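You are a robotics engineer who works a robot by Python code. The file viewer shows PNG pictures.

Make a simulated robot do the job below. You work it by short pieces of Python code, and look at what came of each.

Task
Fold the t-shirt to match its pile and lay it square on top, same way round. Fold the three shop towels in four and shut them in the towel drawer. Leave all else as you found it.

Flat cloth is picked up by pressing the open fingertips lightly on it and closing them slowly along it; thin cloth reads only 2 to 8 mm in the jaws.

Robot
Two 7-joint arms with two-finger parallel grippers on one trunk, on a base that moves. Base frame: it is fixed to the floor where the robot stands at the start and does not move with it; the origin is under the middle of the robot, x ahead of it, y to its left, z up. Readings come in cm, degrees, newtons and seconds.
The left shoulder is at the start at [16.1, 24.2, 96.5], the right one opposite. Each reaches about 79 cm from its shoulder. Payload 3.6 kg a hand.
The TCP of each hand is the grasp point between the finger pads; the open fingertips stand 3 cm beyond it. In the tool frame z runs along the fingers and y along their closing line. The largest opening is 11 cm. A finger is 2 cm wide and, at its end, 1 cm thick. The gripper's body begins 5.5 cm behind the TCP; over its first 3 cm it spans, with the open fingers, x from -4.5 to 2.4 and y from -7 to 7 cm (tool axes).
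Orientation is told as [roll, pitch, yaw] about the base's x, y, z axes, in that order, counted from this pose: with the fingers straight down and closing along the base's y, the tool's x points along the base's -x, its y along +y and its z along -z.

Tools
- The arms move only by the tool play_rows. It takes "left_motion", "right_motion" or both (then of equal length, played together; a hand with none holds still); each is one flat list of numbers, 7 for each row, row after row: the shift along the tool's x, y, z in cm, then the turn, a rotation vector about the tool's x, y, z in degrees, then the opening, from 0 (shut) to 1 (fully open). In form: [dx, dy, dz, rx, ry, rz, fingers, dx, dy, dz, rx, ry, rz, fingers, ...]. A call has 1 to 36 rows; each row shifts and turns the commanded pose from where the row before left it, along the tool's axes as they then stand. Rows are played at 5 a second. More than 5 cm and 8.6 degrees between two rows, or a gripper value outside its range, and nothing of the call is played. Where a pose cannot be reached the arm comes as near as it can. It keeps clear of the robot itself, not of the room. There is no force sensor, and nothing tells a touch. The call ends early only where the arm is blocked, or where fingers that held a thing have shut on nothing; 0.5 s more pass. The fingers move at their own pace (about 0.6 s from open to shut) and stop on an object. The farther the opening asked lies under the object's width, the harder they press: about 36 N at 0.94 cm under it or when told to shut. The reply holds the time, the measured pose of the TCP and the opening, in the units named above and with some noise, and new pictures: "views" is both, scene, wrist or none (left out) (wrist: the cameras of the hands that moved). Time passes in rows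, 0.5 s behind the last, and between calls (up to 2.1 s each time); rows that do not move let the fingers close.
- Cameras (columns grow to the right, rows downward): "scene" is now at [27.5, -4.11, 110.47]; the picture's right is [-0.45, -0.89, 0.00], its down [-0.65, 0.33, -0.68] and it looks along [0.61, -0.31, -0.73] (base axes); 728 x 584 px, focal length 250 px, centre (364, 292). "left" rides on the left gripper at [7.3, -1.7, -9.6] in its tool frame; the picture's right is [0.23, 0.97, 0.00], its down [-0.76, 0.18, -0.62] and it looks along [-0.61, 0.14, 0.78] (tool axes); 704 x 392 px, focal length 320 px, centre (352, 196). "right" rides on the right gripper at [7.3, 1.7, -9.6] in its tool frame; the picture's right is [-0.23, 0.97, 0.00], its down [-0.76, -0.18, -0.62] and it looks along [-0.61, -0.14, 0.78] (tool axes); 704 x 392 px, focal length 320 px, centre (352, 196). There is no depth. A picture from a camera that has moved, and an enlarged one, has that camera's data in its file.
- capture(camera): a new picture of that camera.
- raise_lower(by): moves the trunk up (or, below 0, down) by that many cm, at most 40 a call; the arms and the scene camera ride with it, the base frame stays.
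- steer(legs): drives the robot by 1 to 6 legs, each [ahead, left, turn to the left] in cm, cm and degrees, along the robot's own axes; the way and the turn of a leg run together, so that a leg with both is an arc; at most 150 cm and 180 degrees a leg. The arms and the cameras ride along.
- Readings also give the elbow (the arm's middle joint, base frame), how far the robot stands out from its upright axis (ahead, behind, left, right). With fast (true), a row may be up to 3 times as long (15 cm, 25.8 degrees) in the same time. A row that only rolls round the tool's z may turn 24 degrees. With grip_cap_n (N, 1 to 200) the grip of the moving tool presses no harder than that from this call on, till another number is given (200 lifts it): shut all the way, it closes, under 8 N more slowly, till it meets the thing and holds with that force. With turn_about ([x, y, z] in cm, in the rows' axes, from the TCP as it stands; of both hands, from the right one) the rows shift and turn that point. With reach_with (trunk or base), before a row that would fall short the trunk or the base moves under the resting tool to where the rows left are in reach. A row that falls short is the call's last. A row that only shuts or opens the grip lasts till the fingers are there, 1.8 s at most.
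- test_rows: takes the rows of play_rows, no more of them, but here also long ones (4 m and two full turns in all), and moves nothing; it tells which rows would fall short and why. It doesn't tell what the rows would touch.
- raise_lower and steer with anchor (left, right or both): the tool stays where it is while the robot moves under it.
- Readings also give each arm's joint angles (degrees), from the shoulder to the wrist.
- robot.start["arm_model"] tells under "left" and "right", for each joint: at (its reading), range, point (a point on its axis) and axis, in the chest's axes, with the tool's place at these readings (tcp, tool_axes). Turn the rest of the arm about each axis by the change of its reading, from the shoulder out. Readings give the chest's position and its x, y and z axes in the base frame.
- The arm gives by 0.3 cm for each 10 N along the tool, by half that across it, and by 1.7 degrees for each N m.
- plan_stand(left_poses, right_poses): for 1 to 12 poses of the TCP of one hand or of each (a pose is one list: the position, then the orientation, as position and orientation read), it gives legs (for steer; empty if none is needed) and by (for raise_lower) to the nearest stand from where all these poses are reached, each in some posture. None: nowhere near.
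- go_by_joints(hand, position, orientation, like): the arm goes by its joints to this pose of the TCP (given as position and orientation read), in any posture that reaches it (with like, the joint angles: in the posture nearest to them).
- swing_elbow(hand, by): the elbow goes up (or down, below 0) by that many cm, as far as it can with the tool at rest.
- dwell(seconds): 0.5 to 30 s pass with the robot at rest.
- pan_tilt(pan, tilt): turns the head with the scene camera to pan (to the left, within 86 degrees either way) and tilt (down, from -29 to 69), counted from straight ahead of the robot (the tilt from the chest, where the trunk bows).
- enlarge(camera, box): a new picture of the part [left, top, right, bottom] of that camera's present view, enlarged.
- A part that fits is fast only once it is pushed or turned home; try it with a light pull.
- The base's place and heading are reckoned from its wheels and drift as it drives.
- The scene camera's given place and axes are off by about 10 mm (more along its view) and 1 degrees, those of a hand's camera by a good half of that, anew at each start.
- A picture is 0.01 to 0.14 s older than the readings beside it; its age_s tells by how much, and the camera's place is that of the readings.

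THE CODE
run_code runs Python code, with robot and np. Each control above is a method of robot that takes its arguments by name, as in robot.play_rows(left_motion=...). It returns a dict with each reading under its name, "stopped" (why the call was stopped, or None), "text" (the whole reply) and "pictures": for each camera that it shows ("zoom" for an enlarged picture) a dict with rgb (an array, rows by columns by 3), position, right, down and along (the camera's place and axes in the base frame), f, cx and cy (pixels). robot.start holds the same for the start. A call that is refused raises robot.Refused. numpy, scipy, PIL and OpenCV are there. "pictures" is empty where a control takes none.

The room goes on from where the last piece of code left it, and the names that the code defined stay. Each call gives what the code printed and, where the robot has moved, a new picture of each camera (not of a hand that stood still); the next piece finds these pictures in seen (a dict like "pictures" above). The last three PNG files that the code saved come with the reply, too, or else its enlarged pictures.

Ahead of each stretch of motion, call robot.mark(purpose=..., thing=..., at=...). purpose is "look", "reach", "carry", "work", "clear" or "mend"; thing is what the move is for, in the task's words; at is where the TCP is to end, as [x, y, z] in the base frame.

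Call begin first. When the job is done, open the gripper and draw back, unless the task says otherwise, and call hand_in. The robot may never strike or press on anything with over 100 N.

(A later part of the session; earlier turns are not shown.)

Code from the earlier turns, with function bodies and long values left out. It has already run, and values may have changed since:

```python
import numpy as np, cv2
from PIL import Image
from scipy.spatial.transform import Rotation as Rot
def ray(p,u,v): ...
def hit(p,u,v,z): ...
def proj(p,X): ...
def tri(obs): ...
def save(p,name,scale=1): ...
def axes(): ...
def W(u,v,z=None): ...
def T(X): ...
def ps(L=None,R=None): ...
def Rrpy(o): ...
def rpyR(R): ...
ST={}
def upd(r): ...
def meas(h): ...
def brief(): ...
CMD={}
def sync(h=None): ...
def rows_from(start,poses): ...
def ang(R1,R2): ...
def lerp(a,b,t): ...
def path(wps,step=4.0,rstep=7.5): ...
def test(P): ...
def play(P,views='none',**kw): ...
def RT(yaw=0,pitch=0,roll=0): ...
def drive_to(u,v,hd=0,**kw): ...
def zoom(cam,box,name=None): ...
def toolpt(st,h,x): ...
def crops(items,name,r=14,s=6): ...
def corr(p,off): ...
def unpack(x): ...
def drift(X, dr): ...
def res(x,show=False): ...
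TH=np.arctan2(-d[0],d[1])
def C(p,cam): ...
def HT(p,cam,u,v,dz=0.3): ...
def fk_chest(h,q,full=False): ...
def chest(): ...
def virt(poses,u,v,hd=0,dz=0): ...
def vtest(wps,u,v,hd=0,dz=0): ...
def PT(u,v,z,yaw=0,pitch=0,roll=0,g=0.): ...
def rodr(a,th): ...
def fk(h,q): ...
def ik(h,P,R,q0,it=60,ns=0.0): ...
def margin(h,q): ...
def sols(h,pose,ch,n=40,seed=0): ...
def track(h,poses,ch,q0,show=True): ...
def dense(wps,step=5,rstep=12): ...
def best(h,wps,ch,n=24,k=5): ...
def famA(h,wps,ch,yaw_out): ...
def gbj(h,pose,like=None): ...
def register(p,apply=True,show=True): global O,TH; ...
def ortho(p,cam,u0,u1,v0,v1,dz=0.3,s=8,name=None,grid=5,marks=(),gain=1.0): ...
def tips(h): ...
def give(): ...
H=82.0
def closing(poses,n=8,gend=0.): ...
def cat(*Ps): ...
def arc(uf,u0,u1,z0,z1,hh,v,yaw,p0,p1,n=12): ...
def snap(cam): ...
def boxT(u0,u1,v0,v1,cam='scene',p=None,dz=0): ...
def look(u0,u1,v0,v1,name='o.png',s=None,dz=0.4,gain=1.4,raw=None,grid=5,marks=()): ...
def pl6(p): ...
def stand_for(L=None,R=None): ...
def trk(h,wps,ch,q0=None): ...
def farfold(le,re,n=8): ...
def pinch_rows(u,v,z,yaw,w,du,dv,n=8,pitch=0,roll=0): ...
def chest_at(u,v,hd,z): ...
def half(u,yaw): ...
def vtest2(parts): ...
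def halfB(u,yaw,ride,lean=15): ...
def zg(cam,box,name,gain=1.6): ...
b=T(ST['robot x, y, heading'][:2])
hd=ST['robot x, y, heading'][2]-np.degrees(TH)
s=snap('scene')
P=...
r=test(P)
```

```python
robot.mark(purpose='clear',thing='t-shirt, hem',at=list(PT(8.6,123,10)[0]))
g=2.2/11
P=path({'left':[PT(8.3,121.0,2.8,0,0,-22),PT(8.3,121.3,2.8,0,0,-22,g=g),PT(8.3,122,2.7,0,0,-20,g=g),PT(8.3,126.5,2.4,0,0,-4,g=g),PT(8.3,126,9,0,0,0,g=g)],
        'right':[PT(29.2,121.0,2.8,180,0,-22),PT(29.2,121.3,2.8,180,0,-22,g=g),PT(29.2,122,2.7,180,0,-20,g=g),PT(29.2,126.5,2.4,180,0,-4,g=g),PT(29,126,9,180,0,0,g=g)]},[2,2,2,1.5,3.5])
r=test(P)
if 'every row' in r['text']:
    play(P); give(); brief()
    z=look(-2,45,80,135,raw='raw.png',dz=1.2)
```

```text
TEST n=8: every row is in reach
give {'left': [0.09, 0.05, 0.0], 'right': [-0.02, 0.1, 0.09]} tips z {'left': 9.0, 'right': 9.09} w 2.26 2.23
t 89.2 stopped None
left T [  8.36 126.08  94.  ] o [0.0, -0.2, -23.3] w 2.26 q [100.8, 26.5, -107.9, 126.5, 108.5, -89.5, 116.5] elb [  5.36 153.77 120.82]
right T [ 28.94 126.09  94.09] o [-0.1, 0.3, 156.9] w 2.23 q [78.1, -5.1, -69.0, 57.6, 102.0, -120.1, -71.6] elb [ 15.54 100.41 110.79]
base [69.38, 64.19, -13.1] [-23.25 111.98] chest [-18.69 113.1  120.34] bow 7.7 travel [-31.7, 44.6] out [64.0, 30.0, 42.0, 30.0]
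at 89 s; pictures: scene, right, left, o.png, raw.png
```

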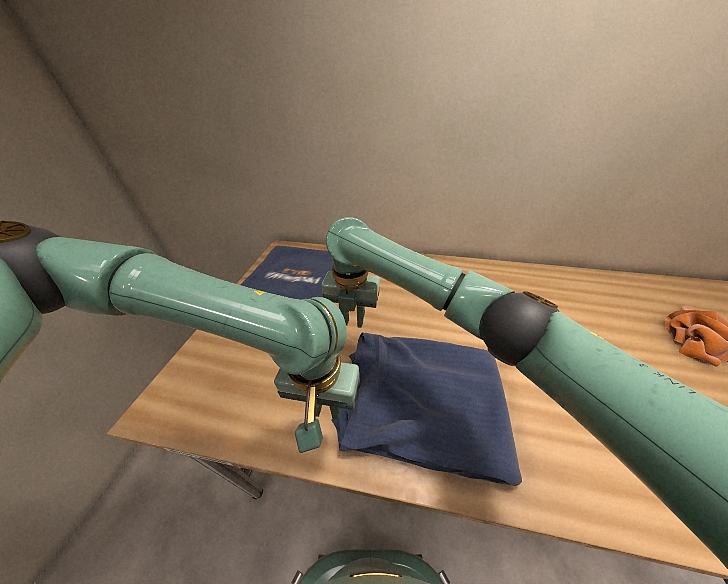

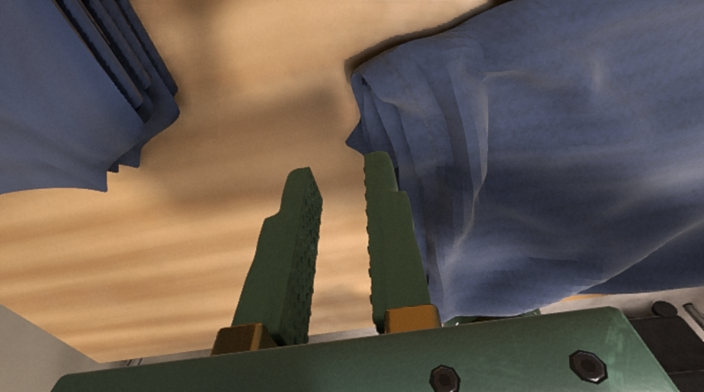

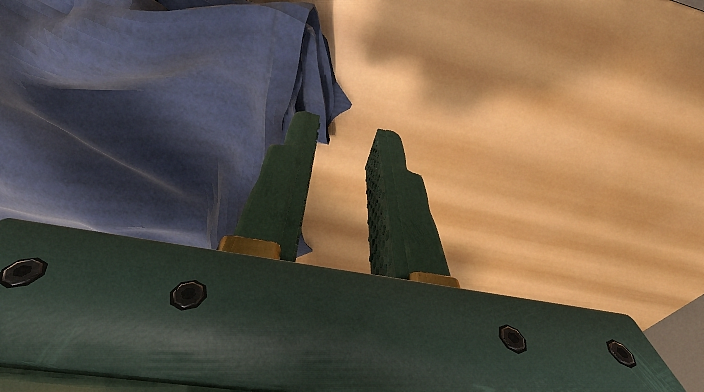

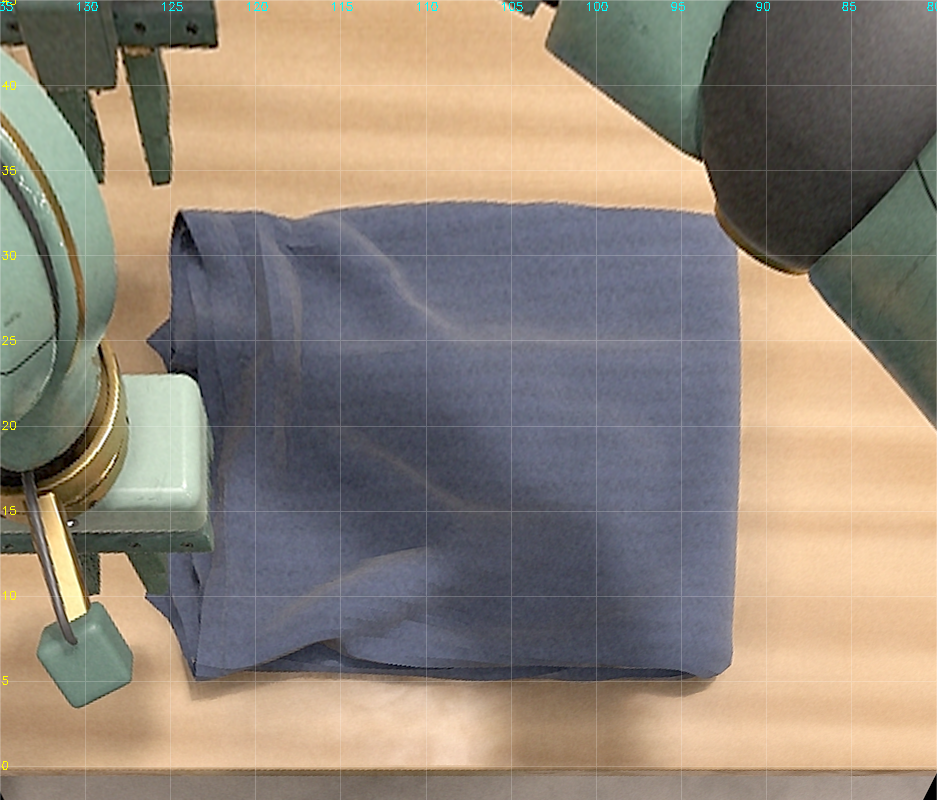

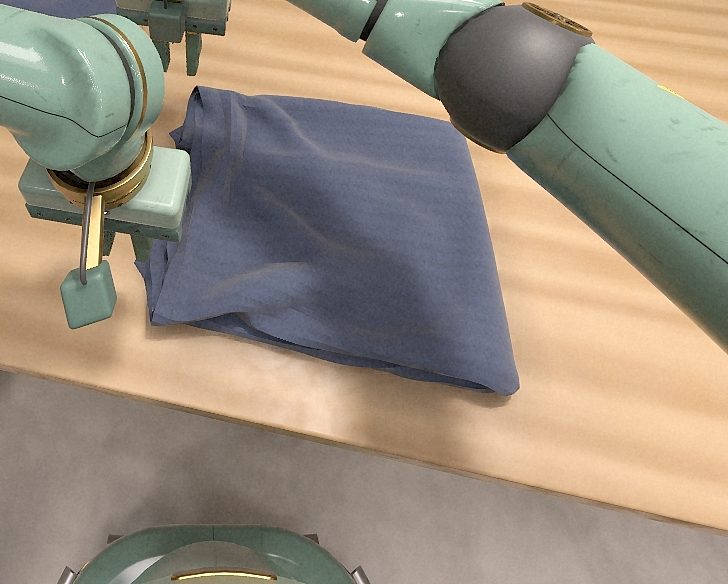

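```python
a=ortho(zoom('left',[130,0,490,200]),'left',0,20,112,132,s=24,dz=1.0,gain=1.6,grid=2); b=ortho(zoom('right',[240,10,600,210]),'right',18,38,112,132,s=24,dz=1.0,gain=1.6,grid=2)
Image.fromarray(np.hstack([a,b])).save('o.png')
zg('right',[300,20,540,154],'zr.png',1.8); zg('left',[200,0,440,134],'zl.png',1.8);
```

```text
at 89 s; pictures: o.png, zr.png, zl.png
```

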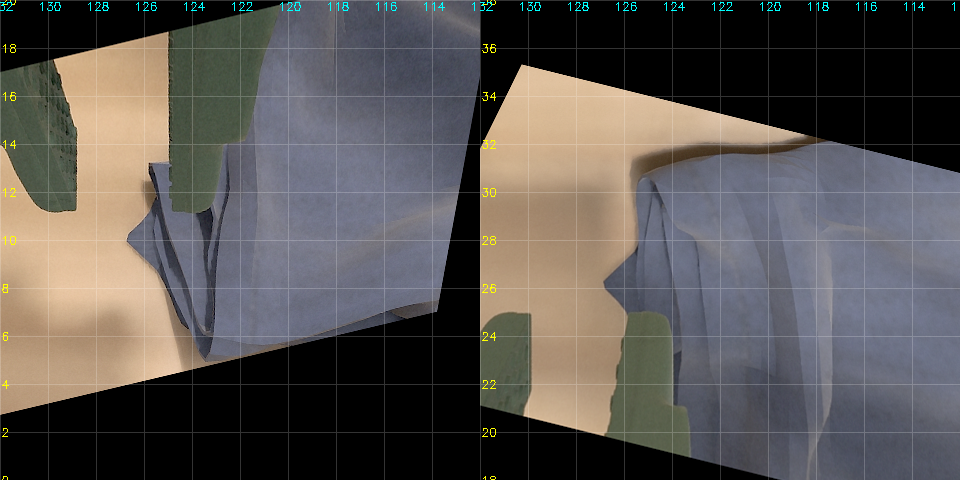

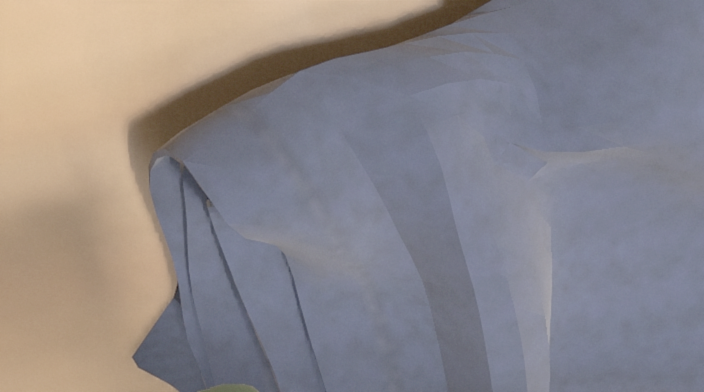

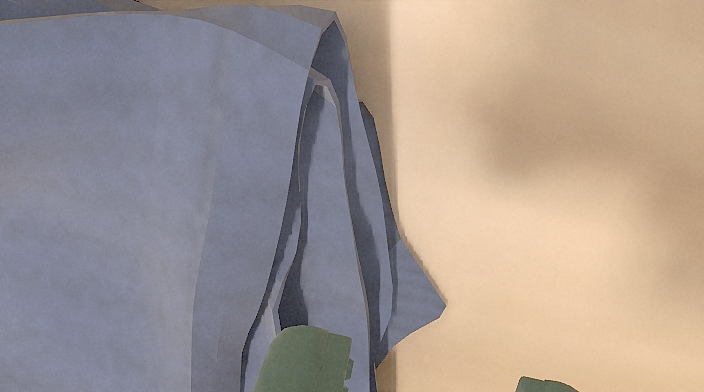

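```python
robot.mark(purpose='reach',thing='folded t-shirt, collar corners',at=list(PT(8.3,122.2,0.3)[0]))
w=6.9; g=w/11
P=path({'left':[PT(8.3,122.2,4,0,0,-3,g=g),PT(8.3,122.2,1.2,0,0,-3,g=g),PT(8.3,122.2,0.17,0,0,-3,g=g)],'right':[PT(29.2,122.2,4,180,0,-3,g=g),PT(29.2,122.2,1.2,180,0,-3,g=g),PT(29.2,122.2,0.27,180,0,-3,g=g)]},[2.2,1.4,.55])
r=test(P)
if 'every row' in r['text']: play(P); give(); print(ST['left_orientation'],rpyR(CMD['left'][1]),ST['right_orientation'],rpyR(CMD['right'][1]))
zg('right',[180,50,540,250],'zr.png',1.8); zg('left',[170,10,530,210],'zl.png',1.8);
```

```text
TEST n=7: every row is in reach
give {'left': [0.03, 0.04, 0.27], 'right': [0.01, 0.11, 0.36]} tips z {'left': 0.45, 'right': 0.64} w 6.87 6.93
[-3.4, 0.0, -23.4] [ -3.     0.   -23.35] [3.5, 0.3, 156.5] [  3.     0.   156.65]
at 91 s; pictures: scene, right, left, zr.png, zl.png
```

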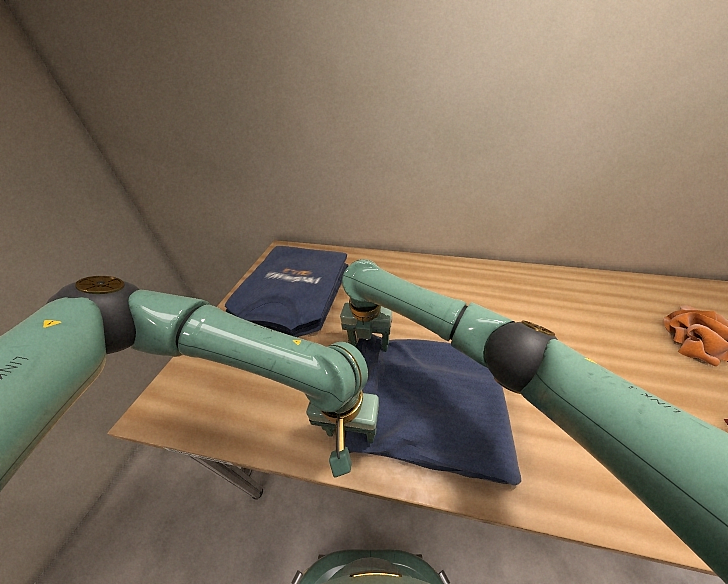

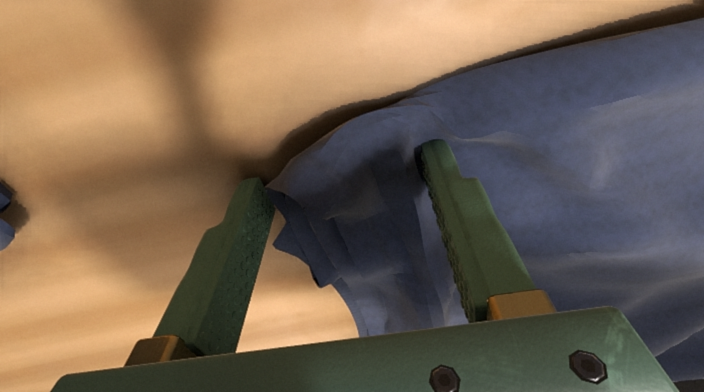

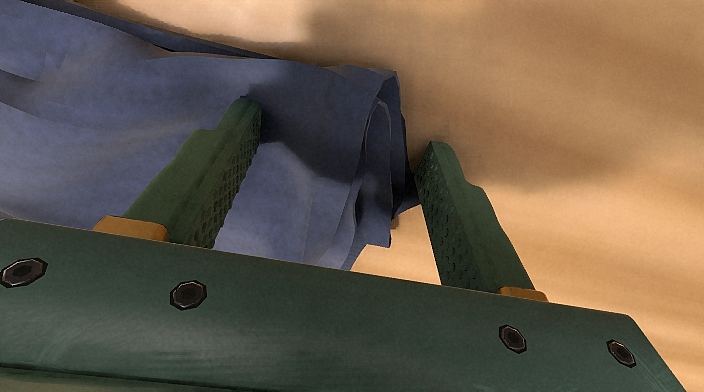

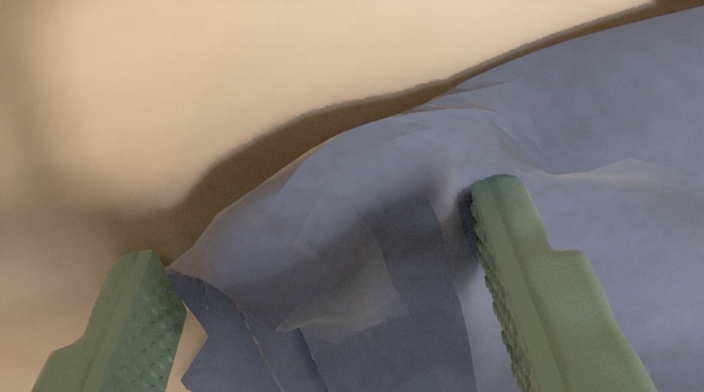

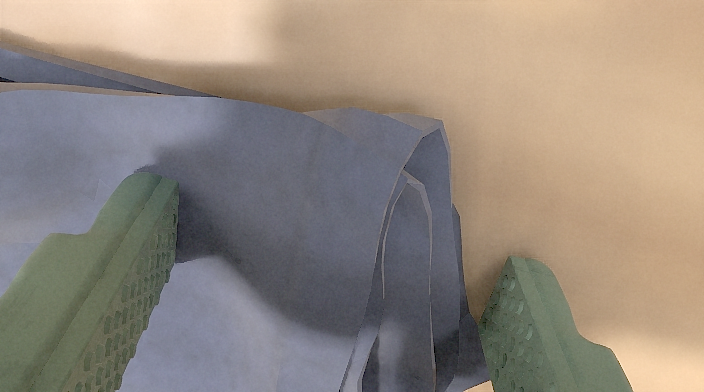

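```python
def scoop(u,vin,h,stack,yaw,w0,n=12,cap=18):
    out=[]
    for i in range(n+1):
        w=w0*(1-i/n); th=min(cap,np.degrees(np.arcsin(min(1,(stack+0.03)/(w+0.7))))); ww=max(w,1.0)
        out.append(PT(u,vin+ww/2*np.cos(np.radians(th)),h-ww/2*np.sin(np.radians(th))-0.28,yaw,0,-th,g=w/11))
    return out+[out[-1]]
robot.mark(purpose='work',thing='folded t-shirt, pinch all layers at the collar corners',at=list(PT(8.3,119.2,0.3)[0]))
P={'left':scoop(8.3,118.75,0.65,0.62,0,6.9),'right':scoop(29.2,118.75,0.85,0.72,180,6.9)}
r=test(P)
if 'every row' in r['text']: play(P); give()
zg('right',[180,50,540,250],'zr.png',1.8); zg('left',[170,10,530,210],'zl.png',1.8);
z=look(-2,45,100,135,name=None,raw='raw.png',dz=1.2)
```

```text
TEST n=14: every row is in reach
ERR left [0.13 0.08 0.45] 0.6
ERR right [-0.02  0.3   0.32] 0.2
give {'left': [0.13, 0.08, 0.45], 'right': [-0.02, 0.3, 0.32]} tips z {'left': 0.67, 'right': 0.74} w 0.99 0.84
at 94 s; pictures: scene, right, left, zr.png, zl.png, raw.png
```

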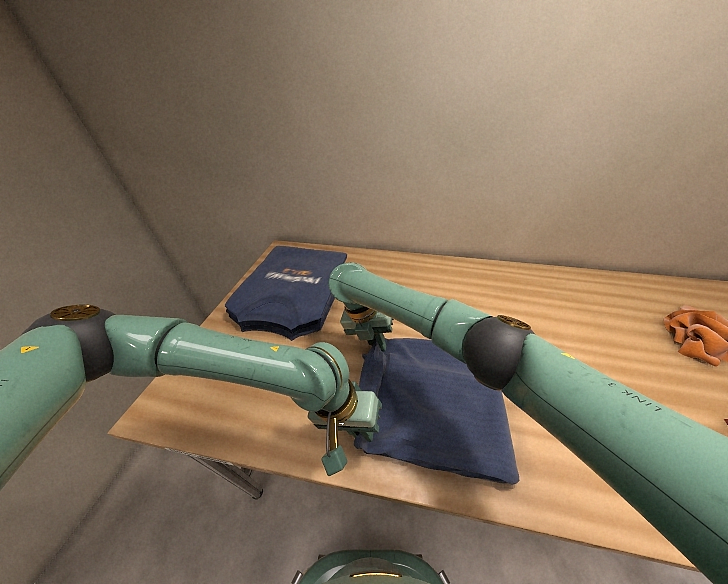

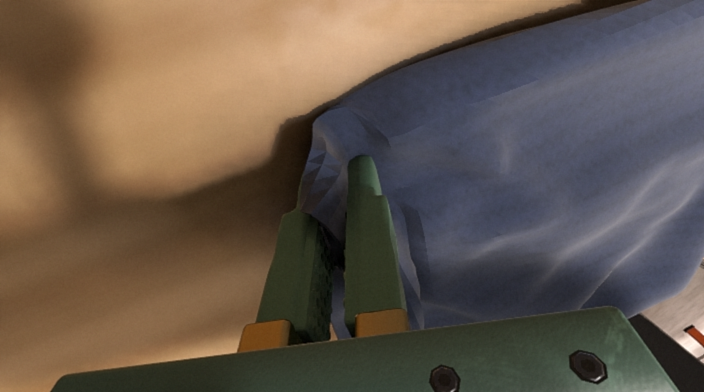

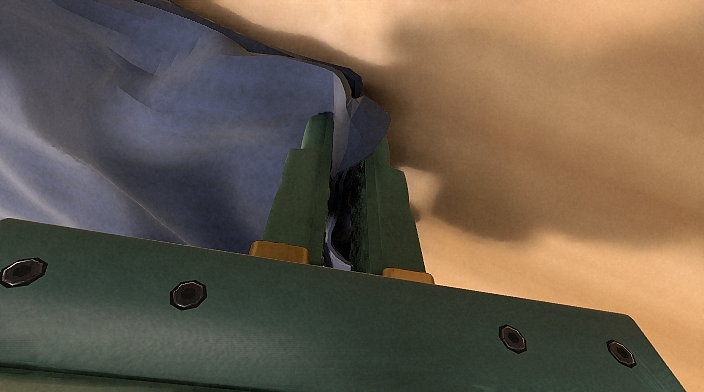

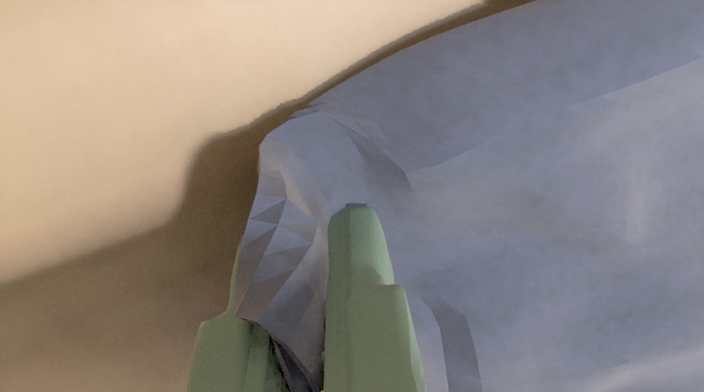

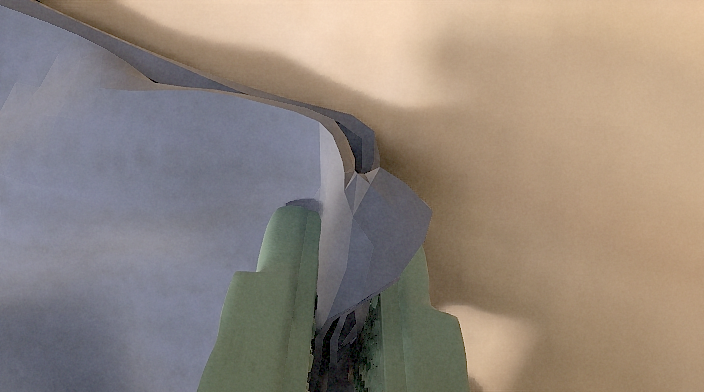

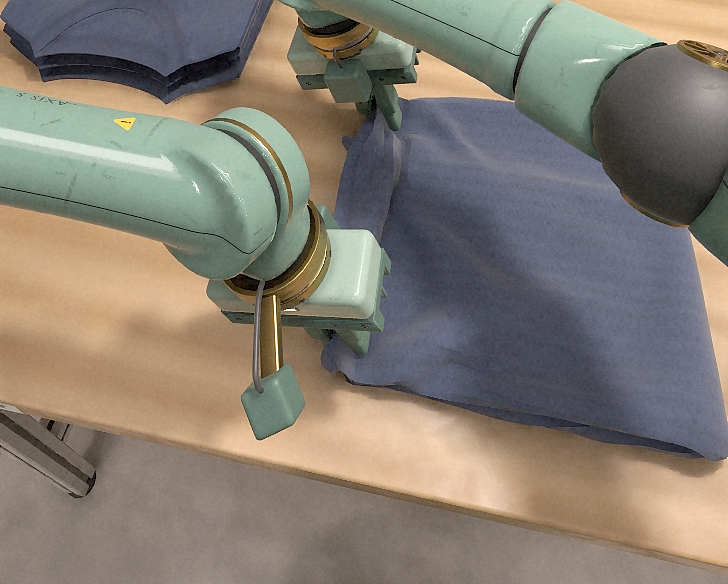

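```python
robot.mark(purpose='carry',thing='folded t-shirt onto its pile',at=list(PT(34,148,8)[0]))
P=path({'left':[PT(8.3,119.2,2.5,0,0,-18),PT(8.3,117,13,0,0,-14)],'right':[PT(29.2,119.2,2.5,180,0,-18),PT(29.2,117,13,180,0,-14)]},[1.2,2.7])
r=test(P)
if 'every row' in r['text']: play(P); give()
z=look(-2,55,85,135,name=None,raw='raw.png',dz=1.2)
```

```text
TEST n=7: every row is in reach
give {'left': [-0.0, 0.04, 0.01], 'right': [-0.06, 0.09, 0.11]} tips z {'left': 13.01, 'right': 13.11} w 0.9 0.78
at 96 s; pictures: scene, right, left, raw.png
```

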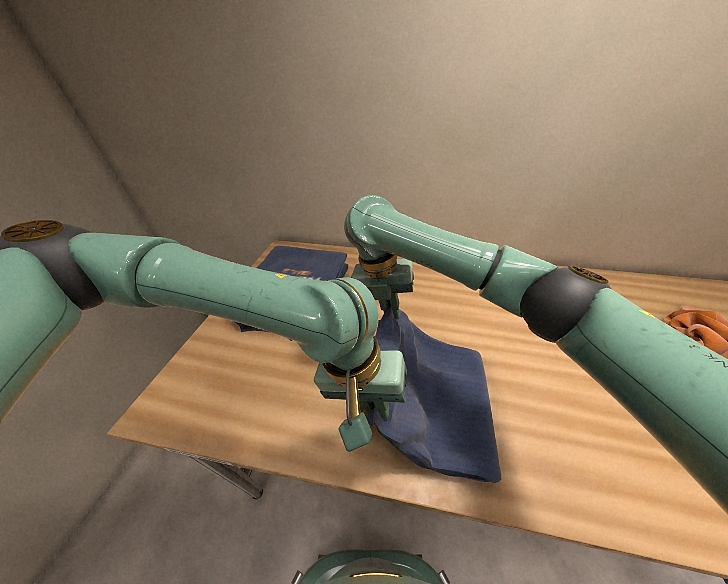

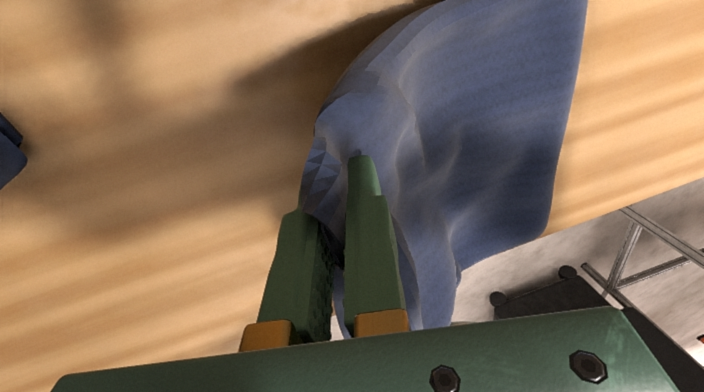

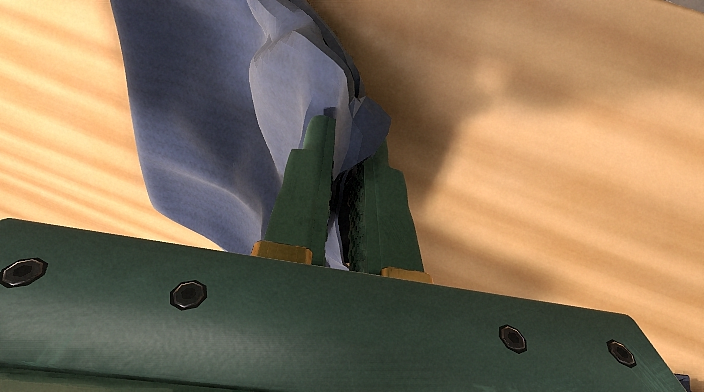

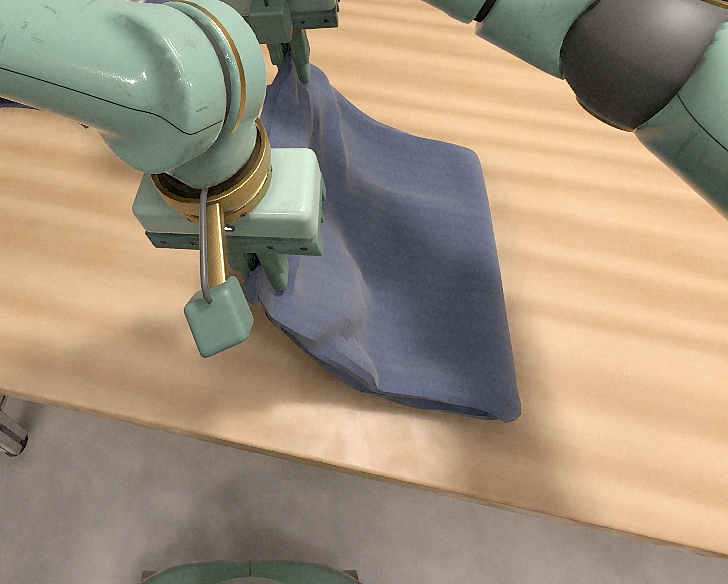

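```python
def pair(u,v,z,psi,lean,sep=20.9,g=0.):
    Rz=Rot.from_euler('z',psi,degrees=True).as_matrix(); d=Rz[:2,0]*sep/2; out={}
    for h,s,y0 in (('left',-1,0),('right',1,180)):
        R=Rz@RT(y0,0,lean); out[h]=(W(u+s*d[0],v+s*d[1],H+z)-3*R[:,2],R,g)
    return out
def seq(*ps): return {h:[p[h] for p in ps] for h in ps[0]}
A=seq(pair(19.5,112,26,0,-5),pair(22,112,34,-10,5),pair(27,113,37,-35,20),pair(30,116,37,-58,35),pair(31,120,37,-80,45))
B=seq(pair(42,138,37,-90,50),pair(55,146,37,-90,65),pair(62,148.7,35,-90,70),pair(60,148.7,30,-90,70),pair(52,148.7,22,-90,70),pair(44,148.7,14,-90,70),pair(36,148.7,8.5,-90,70),pair(28,148.7,9,-90,60))
test(path(A))
for st in ((-14,137,0),(-15,135,5),(-16,135,8)):
    vtest2([(A,(-23.25,112,10.3)),(B,st)])
```

```text
TEST n=19: every row is in reach
[(-23.25, 112, 10.3), (-14, 137, 0)] right hand would fall short: row 13 (row 13: the arm would meet the robot's body; short by 0.9 cm and 1.0 degrees; the last pose is in reach with the trunk moved by 5.0 cm; with reach_with the robot looks for a place from which the rows are in reach)
[(-23.25, 112, 10.3), (-15, 135, 5)] every row is in reach
[(-23.25, 112, 10.3), (-16, 135, 8)] every row is in reach
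at 96 s; pictures: scene
```

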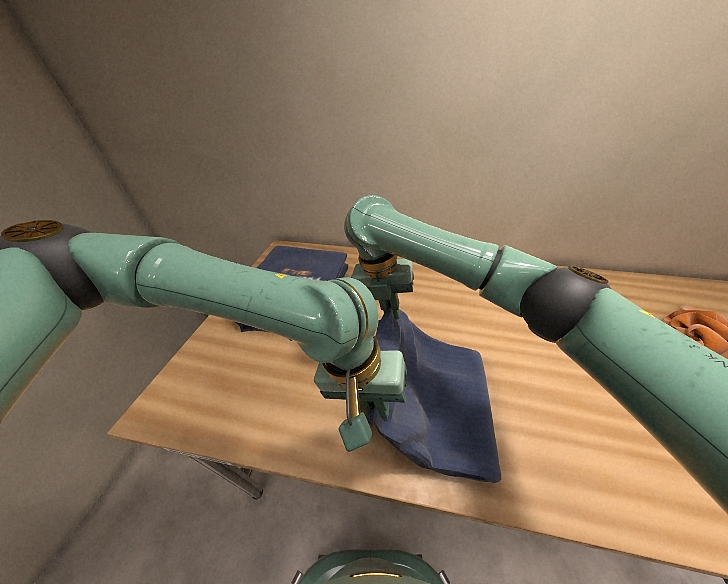

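```python
from scipy.interpolate import PchipInterpolator
def spline(fn,keys,step=3.5,rstep=7.0,ease=True):
    """fn(*params)-> dict of poses; keys[0] is the present state"""
    K=np.array(keys,float); Ps=[fn(*k) for k in K]
    def cost(a,b): return max(max(np.linalg.norm(a[h][0]-b[h][0])/step,ang(a[h][1],b[h][1])/rstep) for h in a)
    t=np.r_[0,np.cumsum([max(cost(a,b),0.5) for a,b in zip(Ps,Ps[1:])])]; f=PchipInterpolator(t,K)
    tt=np.linspace(0,t[-1],200); F=[fn(*f(x)) for x in tt]; L=np.r_[0,np.cumsum([cost(a,b)+1e-4 for a,b in zip(F,F[1:])])]
    n=int(np.ceil(L[-1])); 
    wts=np.r_[.5,np.ones(max(n-1,0)),.5] if ease else np.ones(n)
    s=np.cumsum(wts)/wts.sum()*L[-1]
    return seq(*[fn(*f(x)) for x in np.interp(s,L,tt)])
s=snap('scene'); print('left wall foot',T(hit(C(s,'scene'),60,545,0)),T(hit(C(s,'scene'),130,462,0)))
P=spline(pair,[(18.75,117,13,0,-14),(19.5,112,26,0,-5),(22,112,34,-10,5),(27,113,37,-35,20),(30,116,37,-58,35),(31,120,37,-80,45)],3.2,6.5)
r=test(P)
if 'every row' in r['text']: play(P); give(); brief()
```

```text
left wall foot [-23.75 234.01   0.  ] [  4.51 230.81   0.  ]
TEST n=21: every row is in reach
give {'left': [0.08, 0.13, -0.02], 'right': [0.09, 0.12, 0.08]} tips z {'left': 36.98, 'right': 37.08} w 0.84 0.72
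t 101.1 stopped None
left T [ 27.12 130.07 121.1 ] o [45.0, -0.2, -103.5] w 0.84 q [97.6, 23.3, -61.9, 110.5, 104.5, -137.1, 32.3] elb [  6.19 152.35 121.41]
right T [ 30.76 109.49 121.2 ] o [-45.0, 0.0, 76.7] w 0.72 q [111.1, 34.9, -77.4, 114.2, 103.0, -116.4, 24.5] elb [ 16.31  79.19 127.09]
base [69.38, 64.18, -13.1] [-23.25 111.97] chest [-18.7  113.09 120.31] bow 7.7 travel [-31.7, 44.6] out [56.0, 30.0, 41.0, 46.0]
at 101 s; pictures: scene, right, left
```

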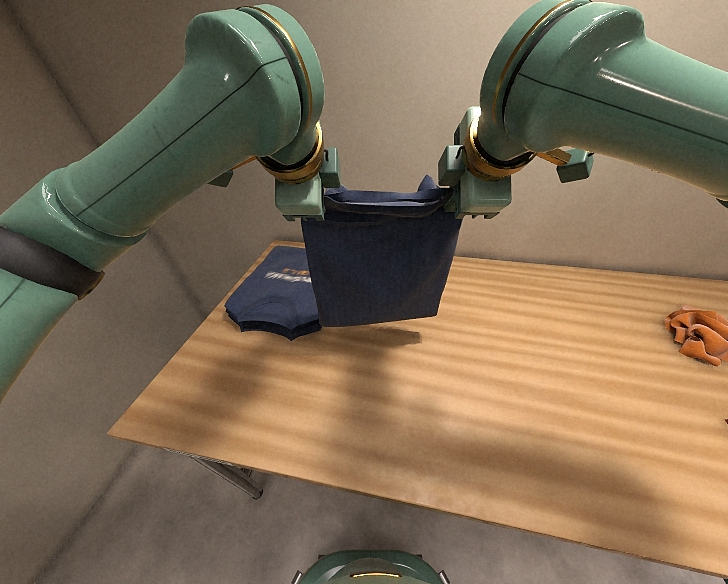

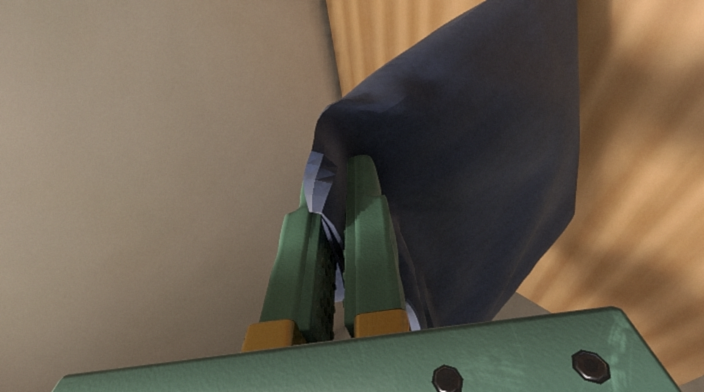

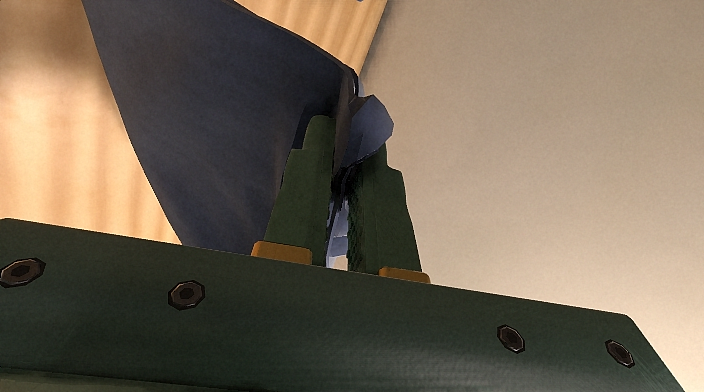

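```python
s=snap('scene'); q=C(s,'scene')
def on_plane(q,u,v,p0,n):
    d=ray(q,u,v); return q['position']+d*((p0-q['position'])@n)/(d@n)
pL=meas('left'); pR=meas('right'); tl=pL[0]+3*pL[1][:,2]; tr=pR[0]+3*pR[1][:,2]; n=np.cross(tr-tl,[0,0,1]); n/=np.linalg.norm(n)
print(T(tl),T(tr),[T(on_plane(q,u,v,tl,n)) for u,v in ((321,326),(437,316))])
print('tri',T(tri([(q,321,326),(C(seen['right'],'right'),575,215)])[0]))
r=drive_to(-16,135,6); print(r['stopped'])
s=snap('scene'); register(s); brief()
```

```text
[ 29.21 130.43 118.98] [ 32.85 109.86 119.08] [array([ 28.61, 133.82,  88.72]), array([ 33.4 , 106.78,  92.11])]
tri [ 25.29 132.08  92.57]
None
reg [-0.14  0.17 -0.05] {'F': (11, -0.02), 'B': (44, -0.01), 'L': (42, 0.01)}
t 104.6 stopped None
left T [ 35.64 148.78 121.09] o [44.9, -0.3, -107.8] w 0.84 q [97.7, 23.1, -62.0, 110.3, 104.6, -137.1, 32.3] elb [ 16.37 172.55 121.51]
right T [ 37.66 128.02 121.17] o [-44.9, 0.0, 72.4] w 0.72 q [111.1, 35.0, -77.4, 114.3, 103.0, -116.4, 24.5] elb [ 20.97  98.82 127.  ]
base [85.26, 82.5, -17.2] [-15.83 134.87] chest [-11.34 135.39 120.32] bow 7.7 travel [-31.6, 44.7] out [56.0, 30.0, 41.0, 46.0]
at 105 s; pictures: scene, right, left
```

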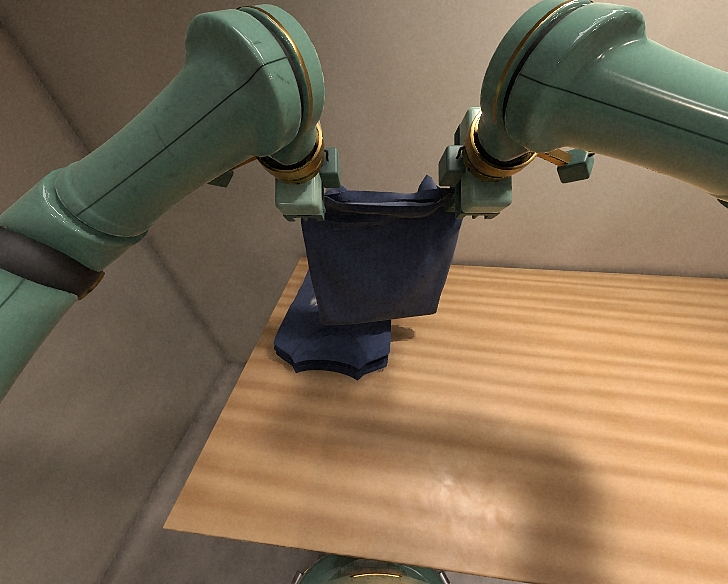

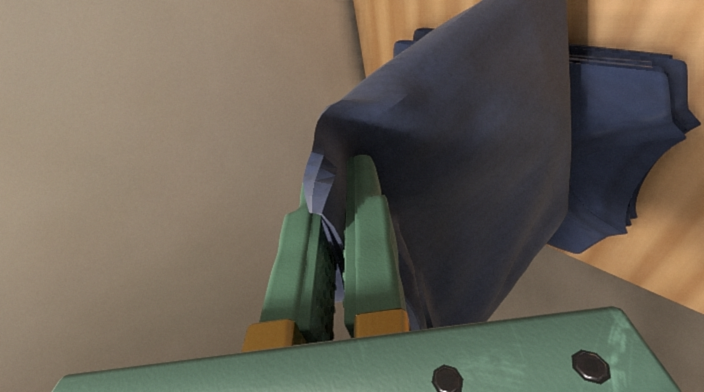

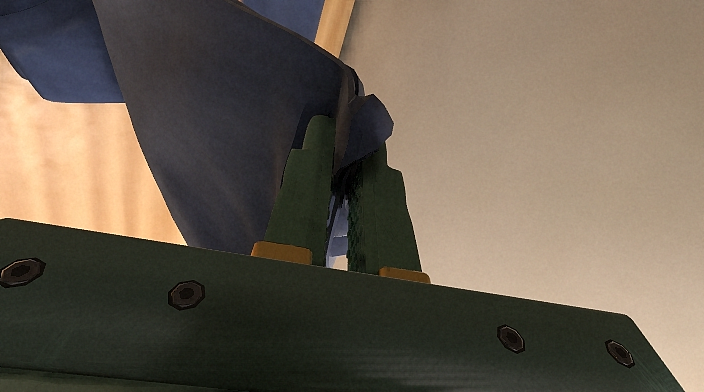

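```python
zp=zg('scene',[255,290,455,410],'raw.png',1.7)
ortho(zp,'scene',15,60,125,170,dz=4.2,s=16,name='o.png',gain=1.7);
zr=zg('right',[480,0,704,270],'zr.png',1.7)
```

```text
at 106 s; pictures: raw.png, o.png, zr.png
```

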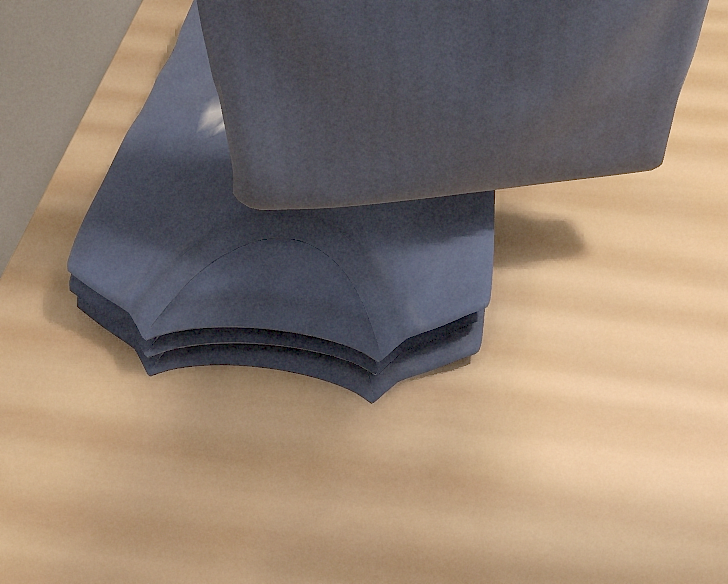

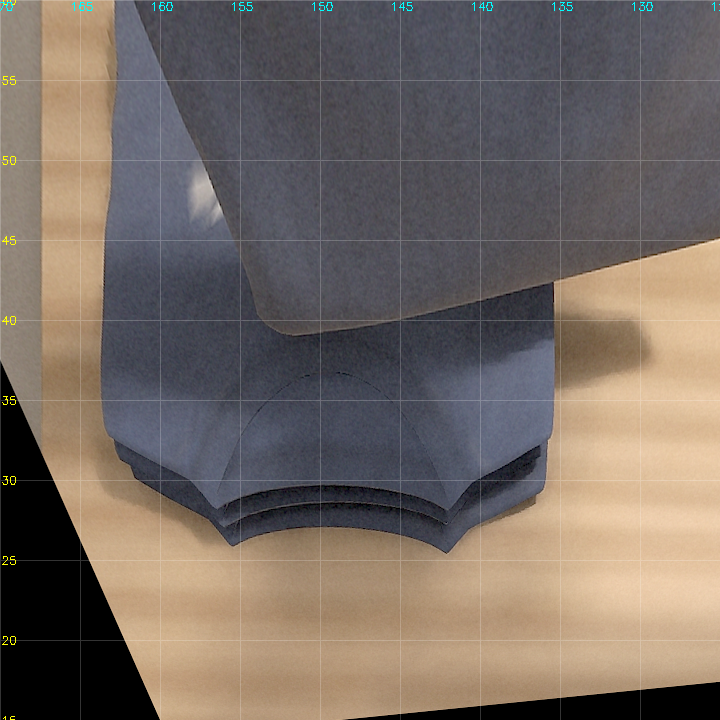

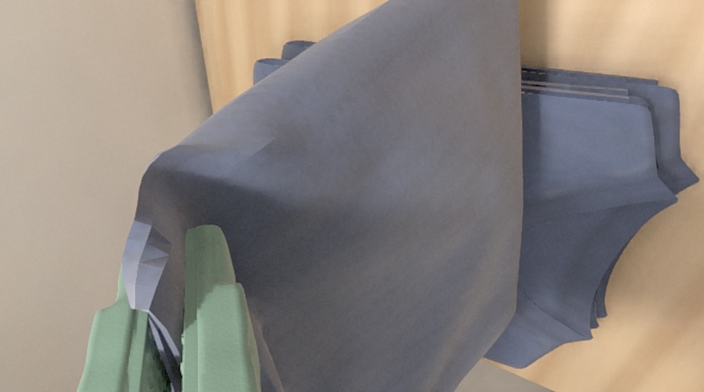

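```python
qs=C(zp,'scene'); qr_=C(zr,'right')
print(tri([(qs,243,203),(qr_,518,311)])[1],T(tri([(qs,243,203),(qr_,518,311)])[0]))
nn=np.cross(ray(qr_,519,10),ray(qr_,519,290))
for u,v in ((660,168),(450,195),(270,210)): print(T(on_plane(qs,u,v,qr_['position'],nn)))
pL=meas('left'); pR=meas('right'); tl=T(pL[0]+3*pL[1][:,2]); tr=T(pR[0]+3*pR[1][:,2]); print(tl,tr)
c=(tl+tr)/2; psi=np.degrees(np.arctan2(*(tr-tl)[[1,0]])); print(c,psi)
P=spline(pair,[(c[0],c[1],c[2]-H,psi,45),(50,145,37.5,-89,58),(62,148.5,36.5,-91.5,70)],2.5,6)
r=test(P)
if 'every row' in r['text']: play(P); give(); brief()
```

```text
[np.float64(6.293301278537618), np.float64(5.468749114157497)] [ 33.85 150.64  92.71]
[ 40.72 125.02  91.44]
[ 37.12 138.43  91.48]
[ 33.83 149.18  92.74]
[ 37.75 148.97 118.97] [ 39.76 128.24 119.04]
[ 38.76 138.61 119.  ] -84.43846882350613
TEST n=12: every row is in reach
give {'left': [-0.07, -0.1, 0.01], 'right': [-0.11, -0.14, 0.01]} tips z {'left': 36.51, 'right': 36.52} w 0.81 0.67
t 109.0 stopped None
left T [ 59.43 158.9  119.54] o [70.0, 0.2, -115.0] w 0.81 q [85.6, 18.5, -51.9, 64.4, 44.8, -60.9, -40.6] elb [ 16.99 170.43 115.5 ]
right T [ 58.87 137.96 119.54] o [-70.1, 0.0, 65.0] w 0.67 q [101.6, 4.7, -84.5, 58.4, 47.9, -78.3, 4.6] elb [ 24.15 115.12 122.51]
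base [85.23, 82.47, -17.2] [-15.85 134.83] chest [-11.37 135.3  120.32] bow 7.7 travel [-31.6, 44.7] out [81.0, 30.0, 40.0, 31.0]
at 109 s; pictures: scene, right, left
```

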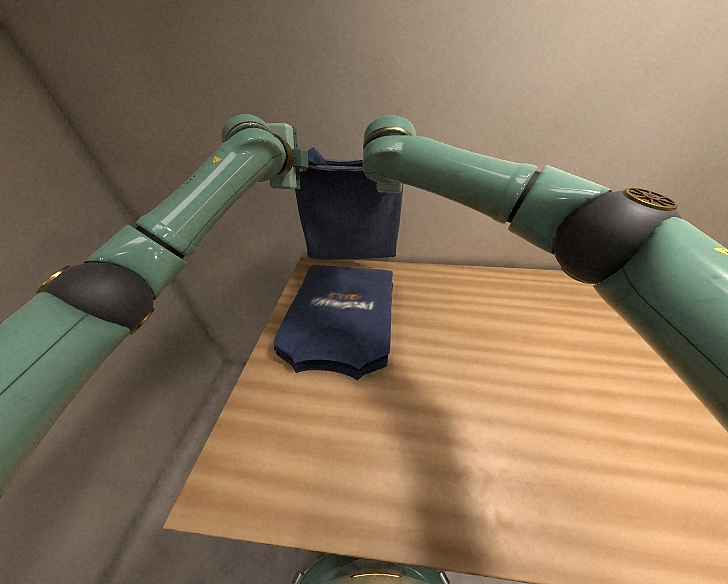

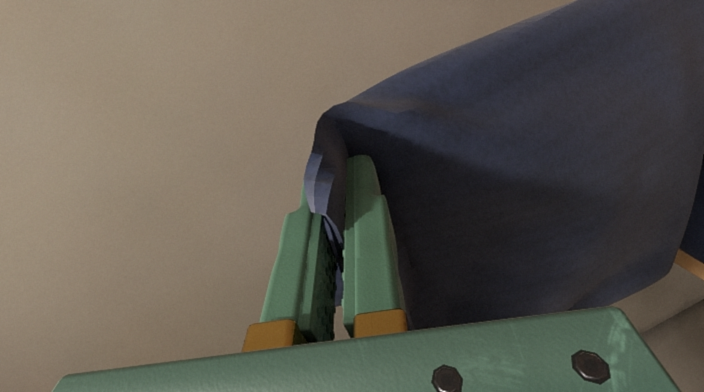

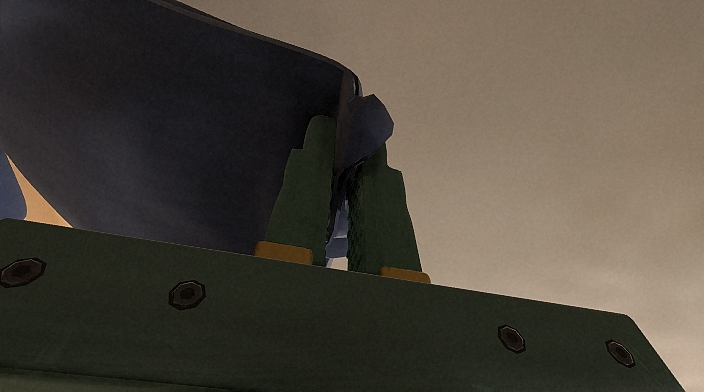

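```python
zp=zg('scene',[260,200,440,344],'raw.png',1.7)
zr=zg('right',[504,130,704,330],'zr.png',1.9); zl=zg('left',[0,60,240,260],'zl.png',2.0)
```

```text
at 111 s; pictures: raw.png, zr.png, zl.png
```

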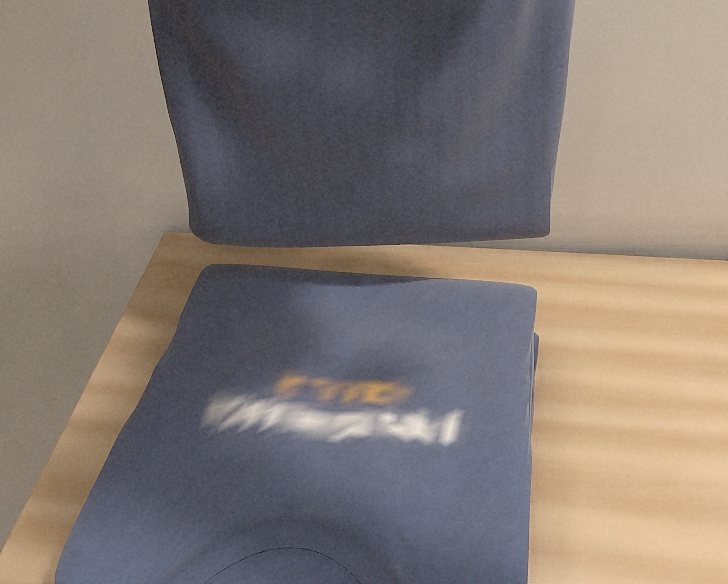

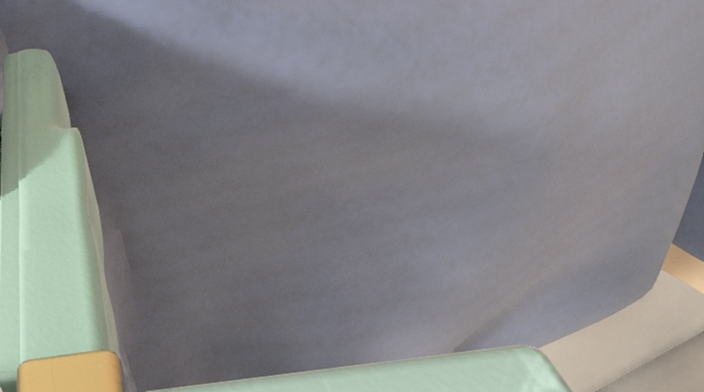

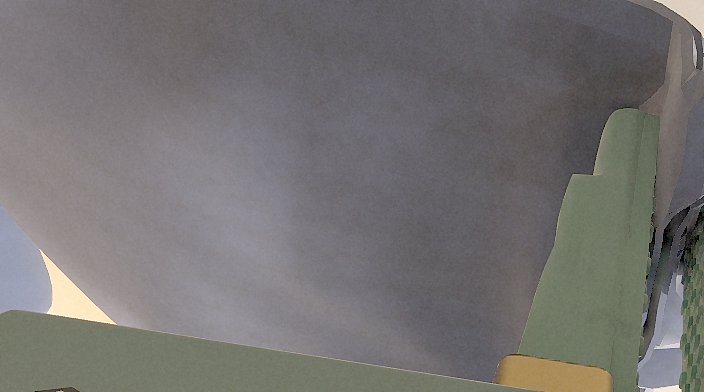

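```python
qs=C(zp,'scene'); qr_=C(zr,'right'); ql_=C(zl,'left')
X,e=tri([(qs,196,238),(qr_,655,287)]); print('BL',T(X),e)
nn=np.cross(ray(ql_,0,207),ray(ql_,118,325))
for u,v in ((548,234),(450,241)): print('via left',T(on_plane(qs,u,v,ql_['position'],nn)))
nn=np.cross(ray(qr_,703,152),ray(qr_,662,270))
for u,v in ((548,234),(400,244),(230,245)): print('via right',T(on_plane(qs,u,v,qr_['position'],nn)))
print('pile far corners',[HT(zp,'scene',u,v,5.5) for u,v in((207,265),(535,289))])
```

```text
BL [ 60.05 161.1   92.19] [np.float64(1.2322153198822168), np.float64(2.3826426005279964)]
via left [ 64.05 134.9   91.45]
via left [ 62.61 142.26  91.36]
via right [ 62.31 134.96  92.63]
via right [ 61.77 145.98  91.45]
via right [ 60.51 158.77  91.47]
pile far corners [array([ 63.13, 161.88,  87.5 ]), array([ 62.27, 135.6 ,  87.5 ])]
at 111 s; pictures: none, as the robot has not moved
```

```python
P=spline(pair,[(62,148.5,36.5,-91.5,70),(63,148.6,34.6,-96,70),(62,148.6,32.5,-96,70),(58.8,148.7,30,-95,70),(53,148.8,24.4,-93,69),(47,149,18.4,-92,67),(42,149.1,13.4,-91.5,65)],1.8,5)
r=test(P)
if 'every row' in r['text']: play(P); give(); brief()
zp=zg('scene',[230,235,450,411],'raw.png',1.7)
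ortho(zp,'scene',20,72,125,175,dz=7,s=14,name='o.png',gain=1.7);
```

```text
TEST n=20: every row is in reach
give {'left': [0.01, -0.01, 0.02], 'right': [-0.18, -0.16, 0.01]} tips z {'left': 13.42, 'right': 13.42} w 0.81 0.67
t 115.8 stopped None
left T [ 39.57 159.61  96.69] o [65.0, 0.2, -115.0] w 0.81 q [42.0, 40.7, -49.8, 114.1, 21.3, -69.2, -14.9] elb [  1.6  179.79 100.4 ]
right T [ 38.91 138.5   96.68] o [-65.1, -0.2, 64.9] w 0.67 q [74.0, 13.3, -92.7, 101.6, 40.4, -117.1, 45.3] elb [ 21.81 110.18 107.5 ]
base [85.23, 82.47, -17.2] [-15.85 134.83] chest [-11.37 135.29 120.28] bow 7.7 travel [-31.6, 44.7] out [62.0, 30.0, 50.0, 34.0]
at 116 s; pictures: scene, right, left, raw.png, o.png
```

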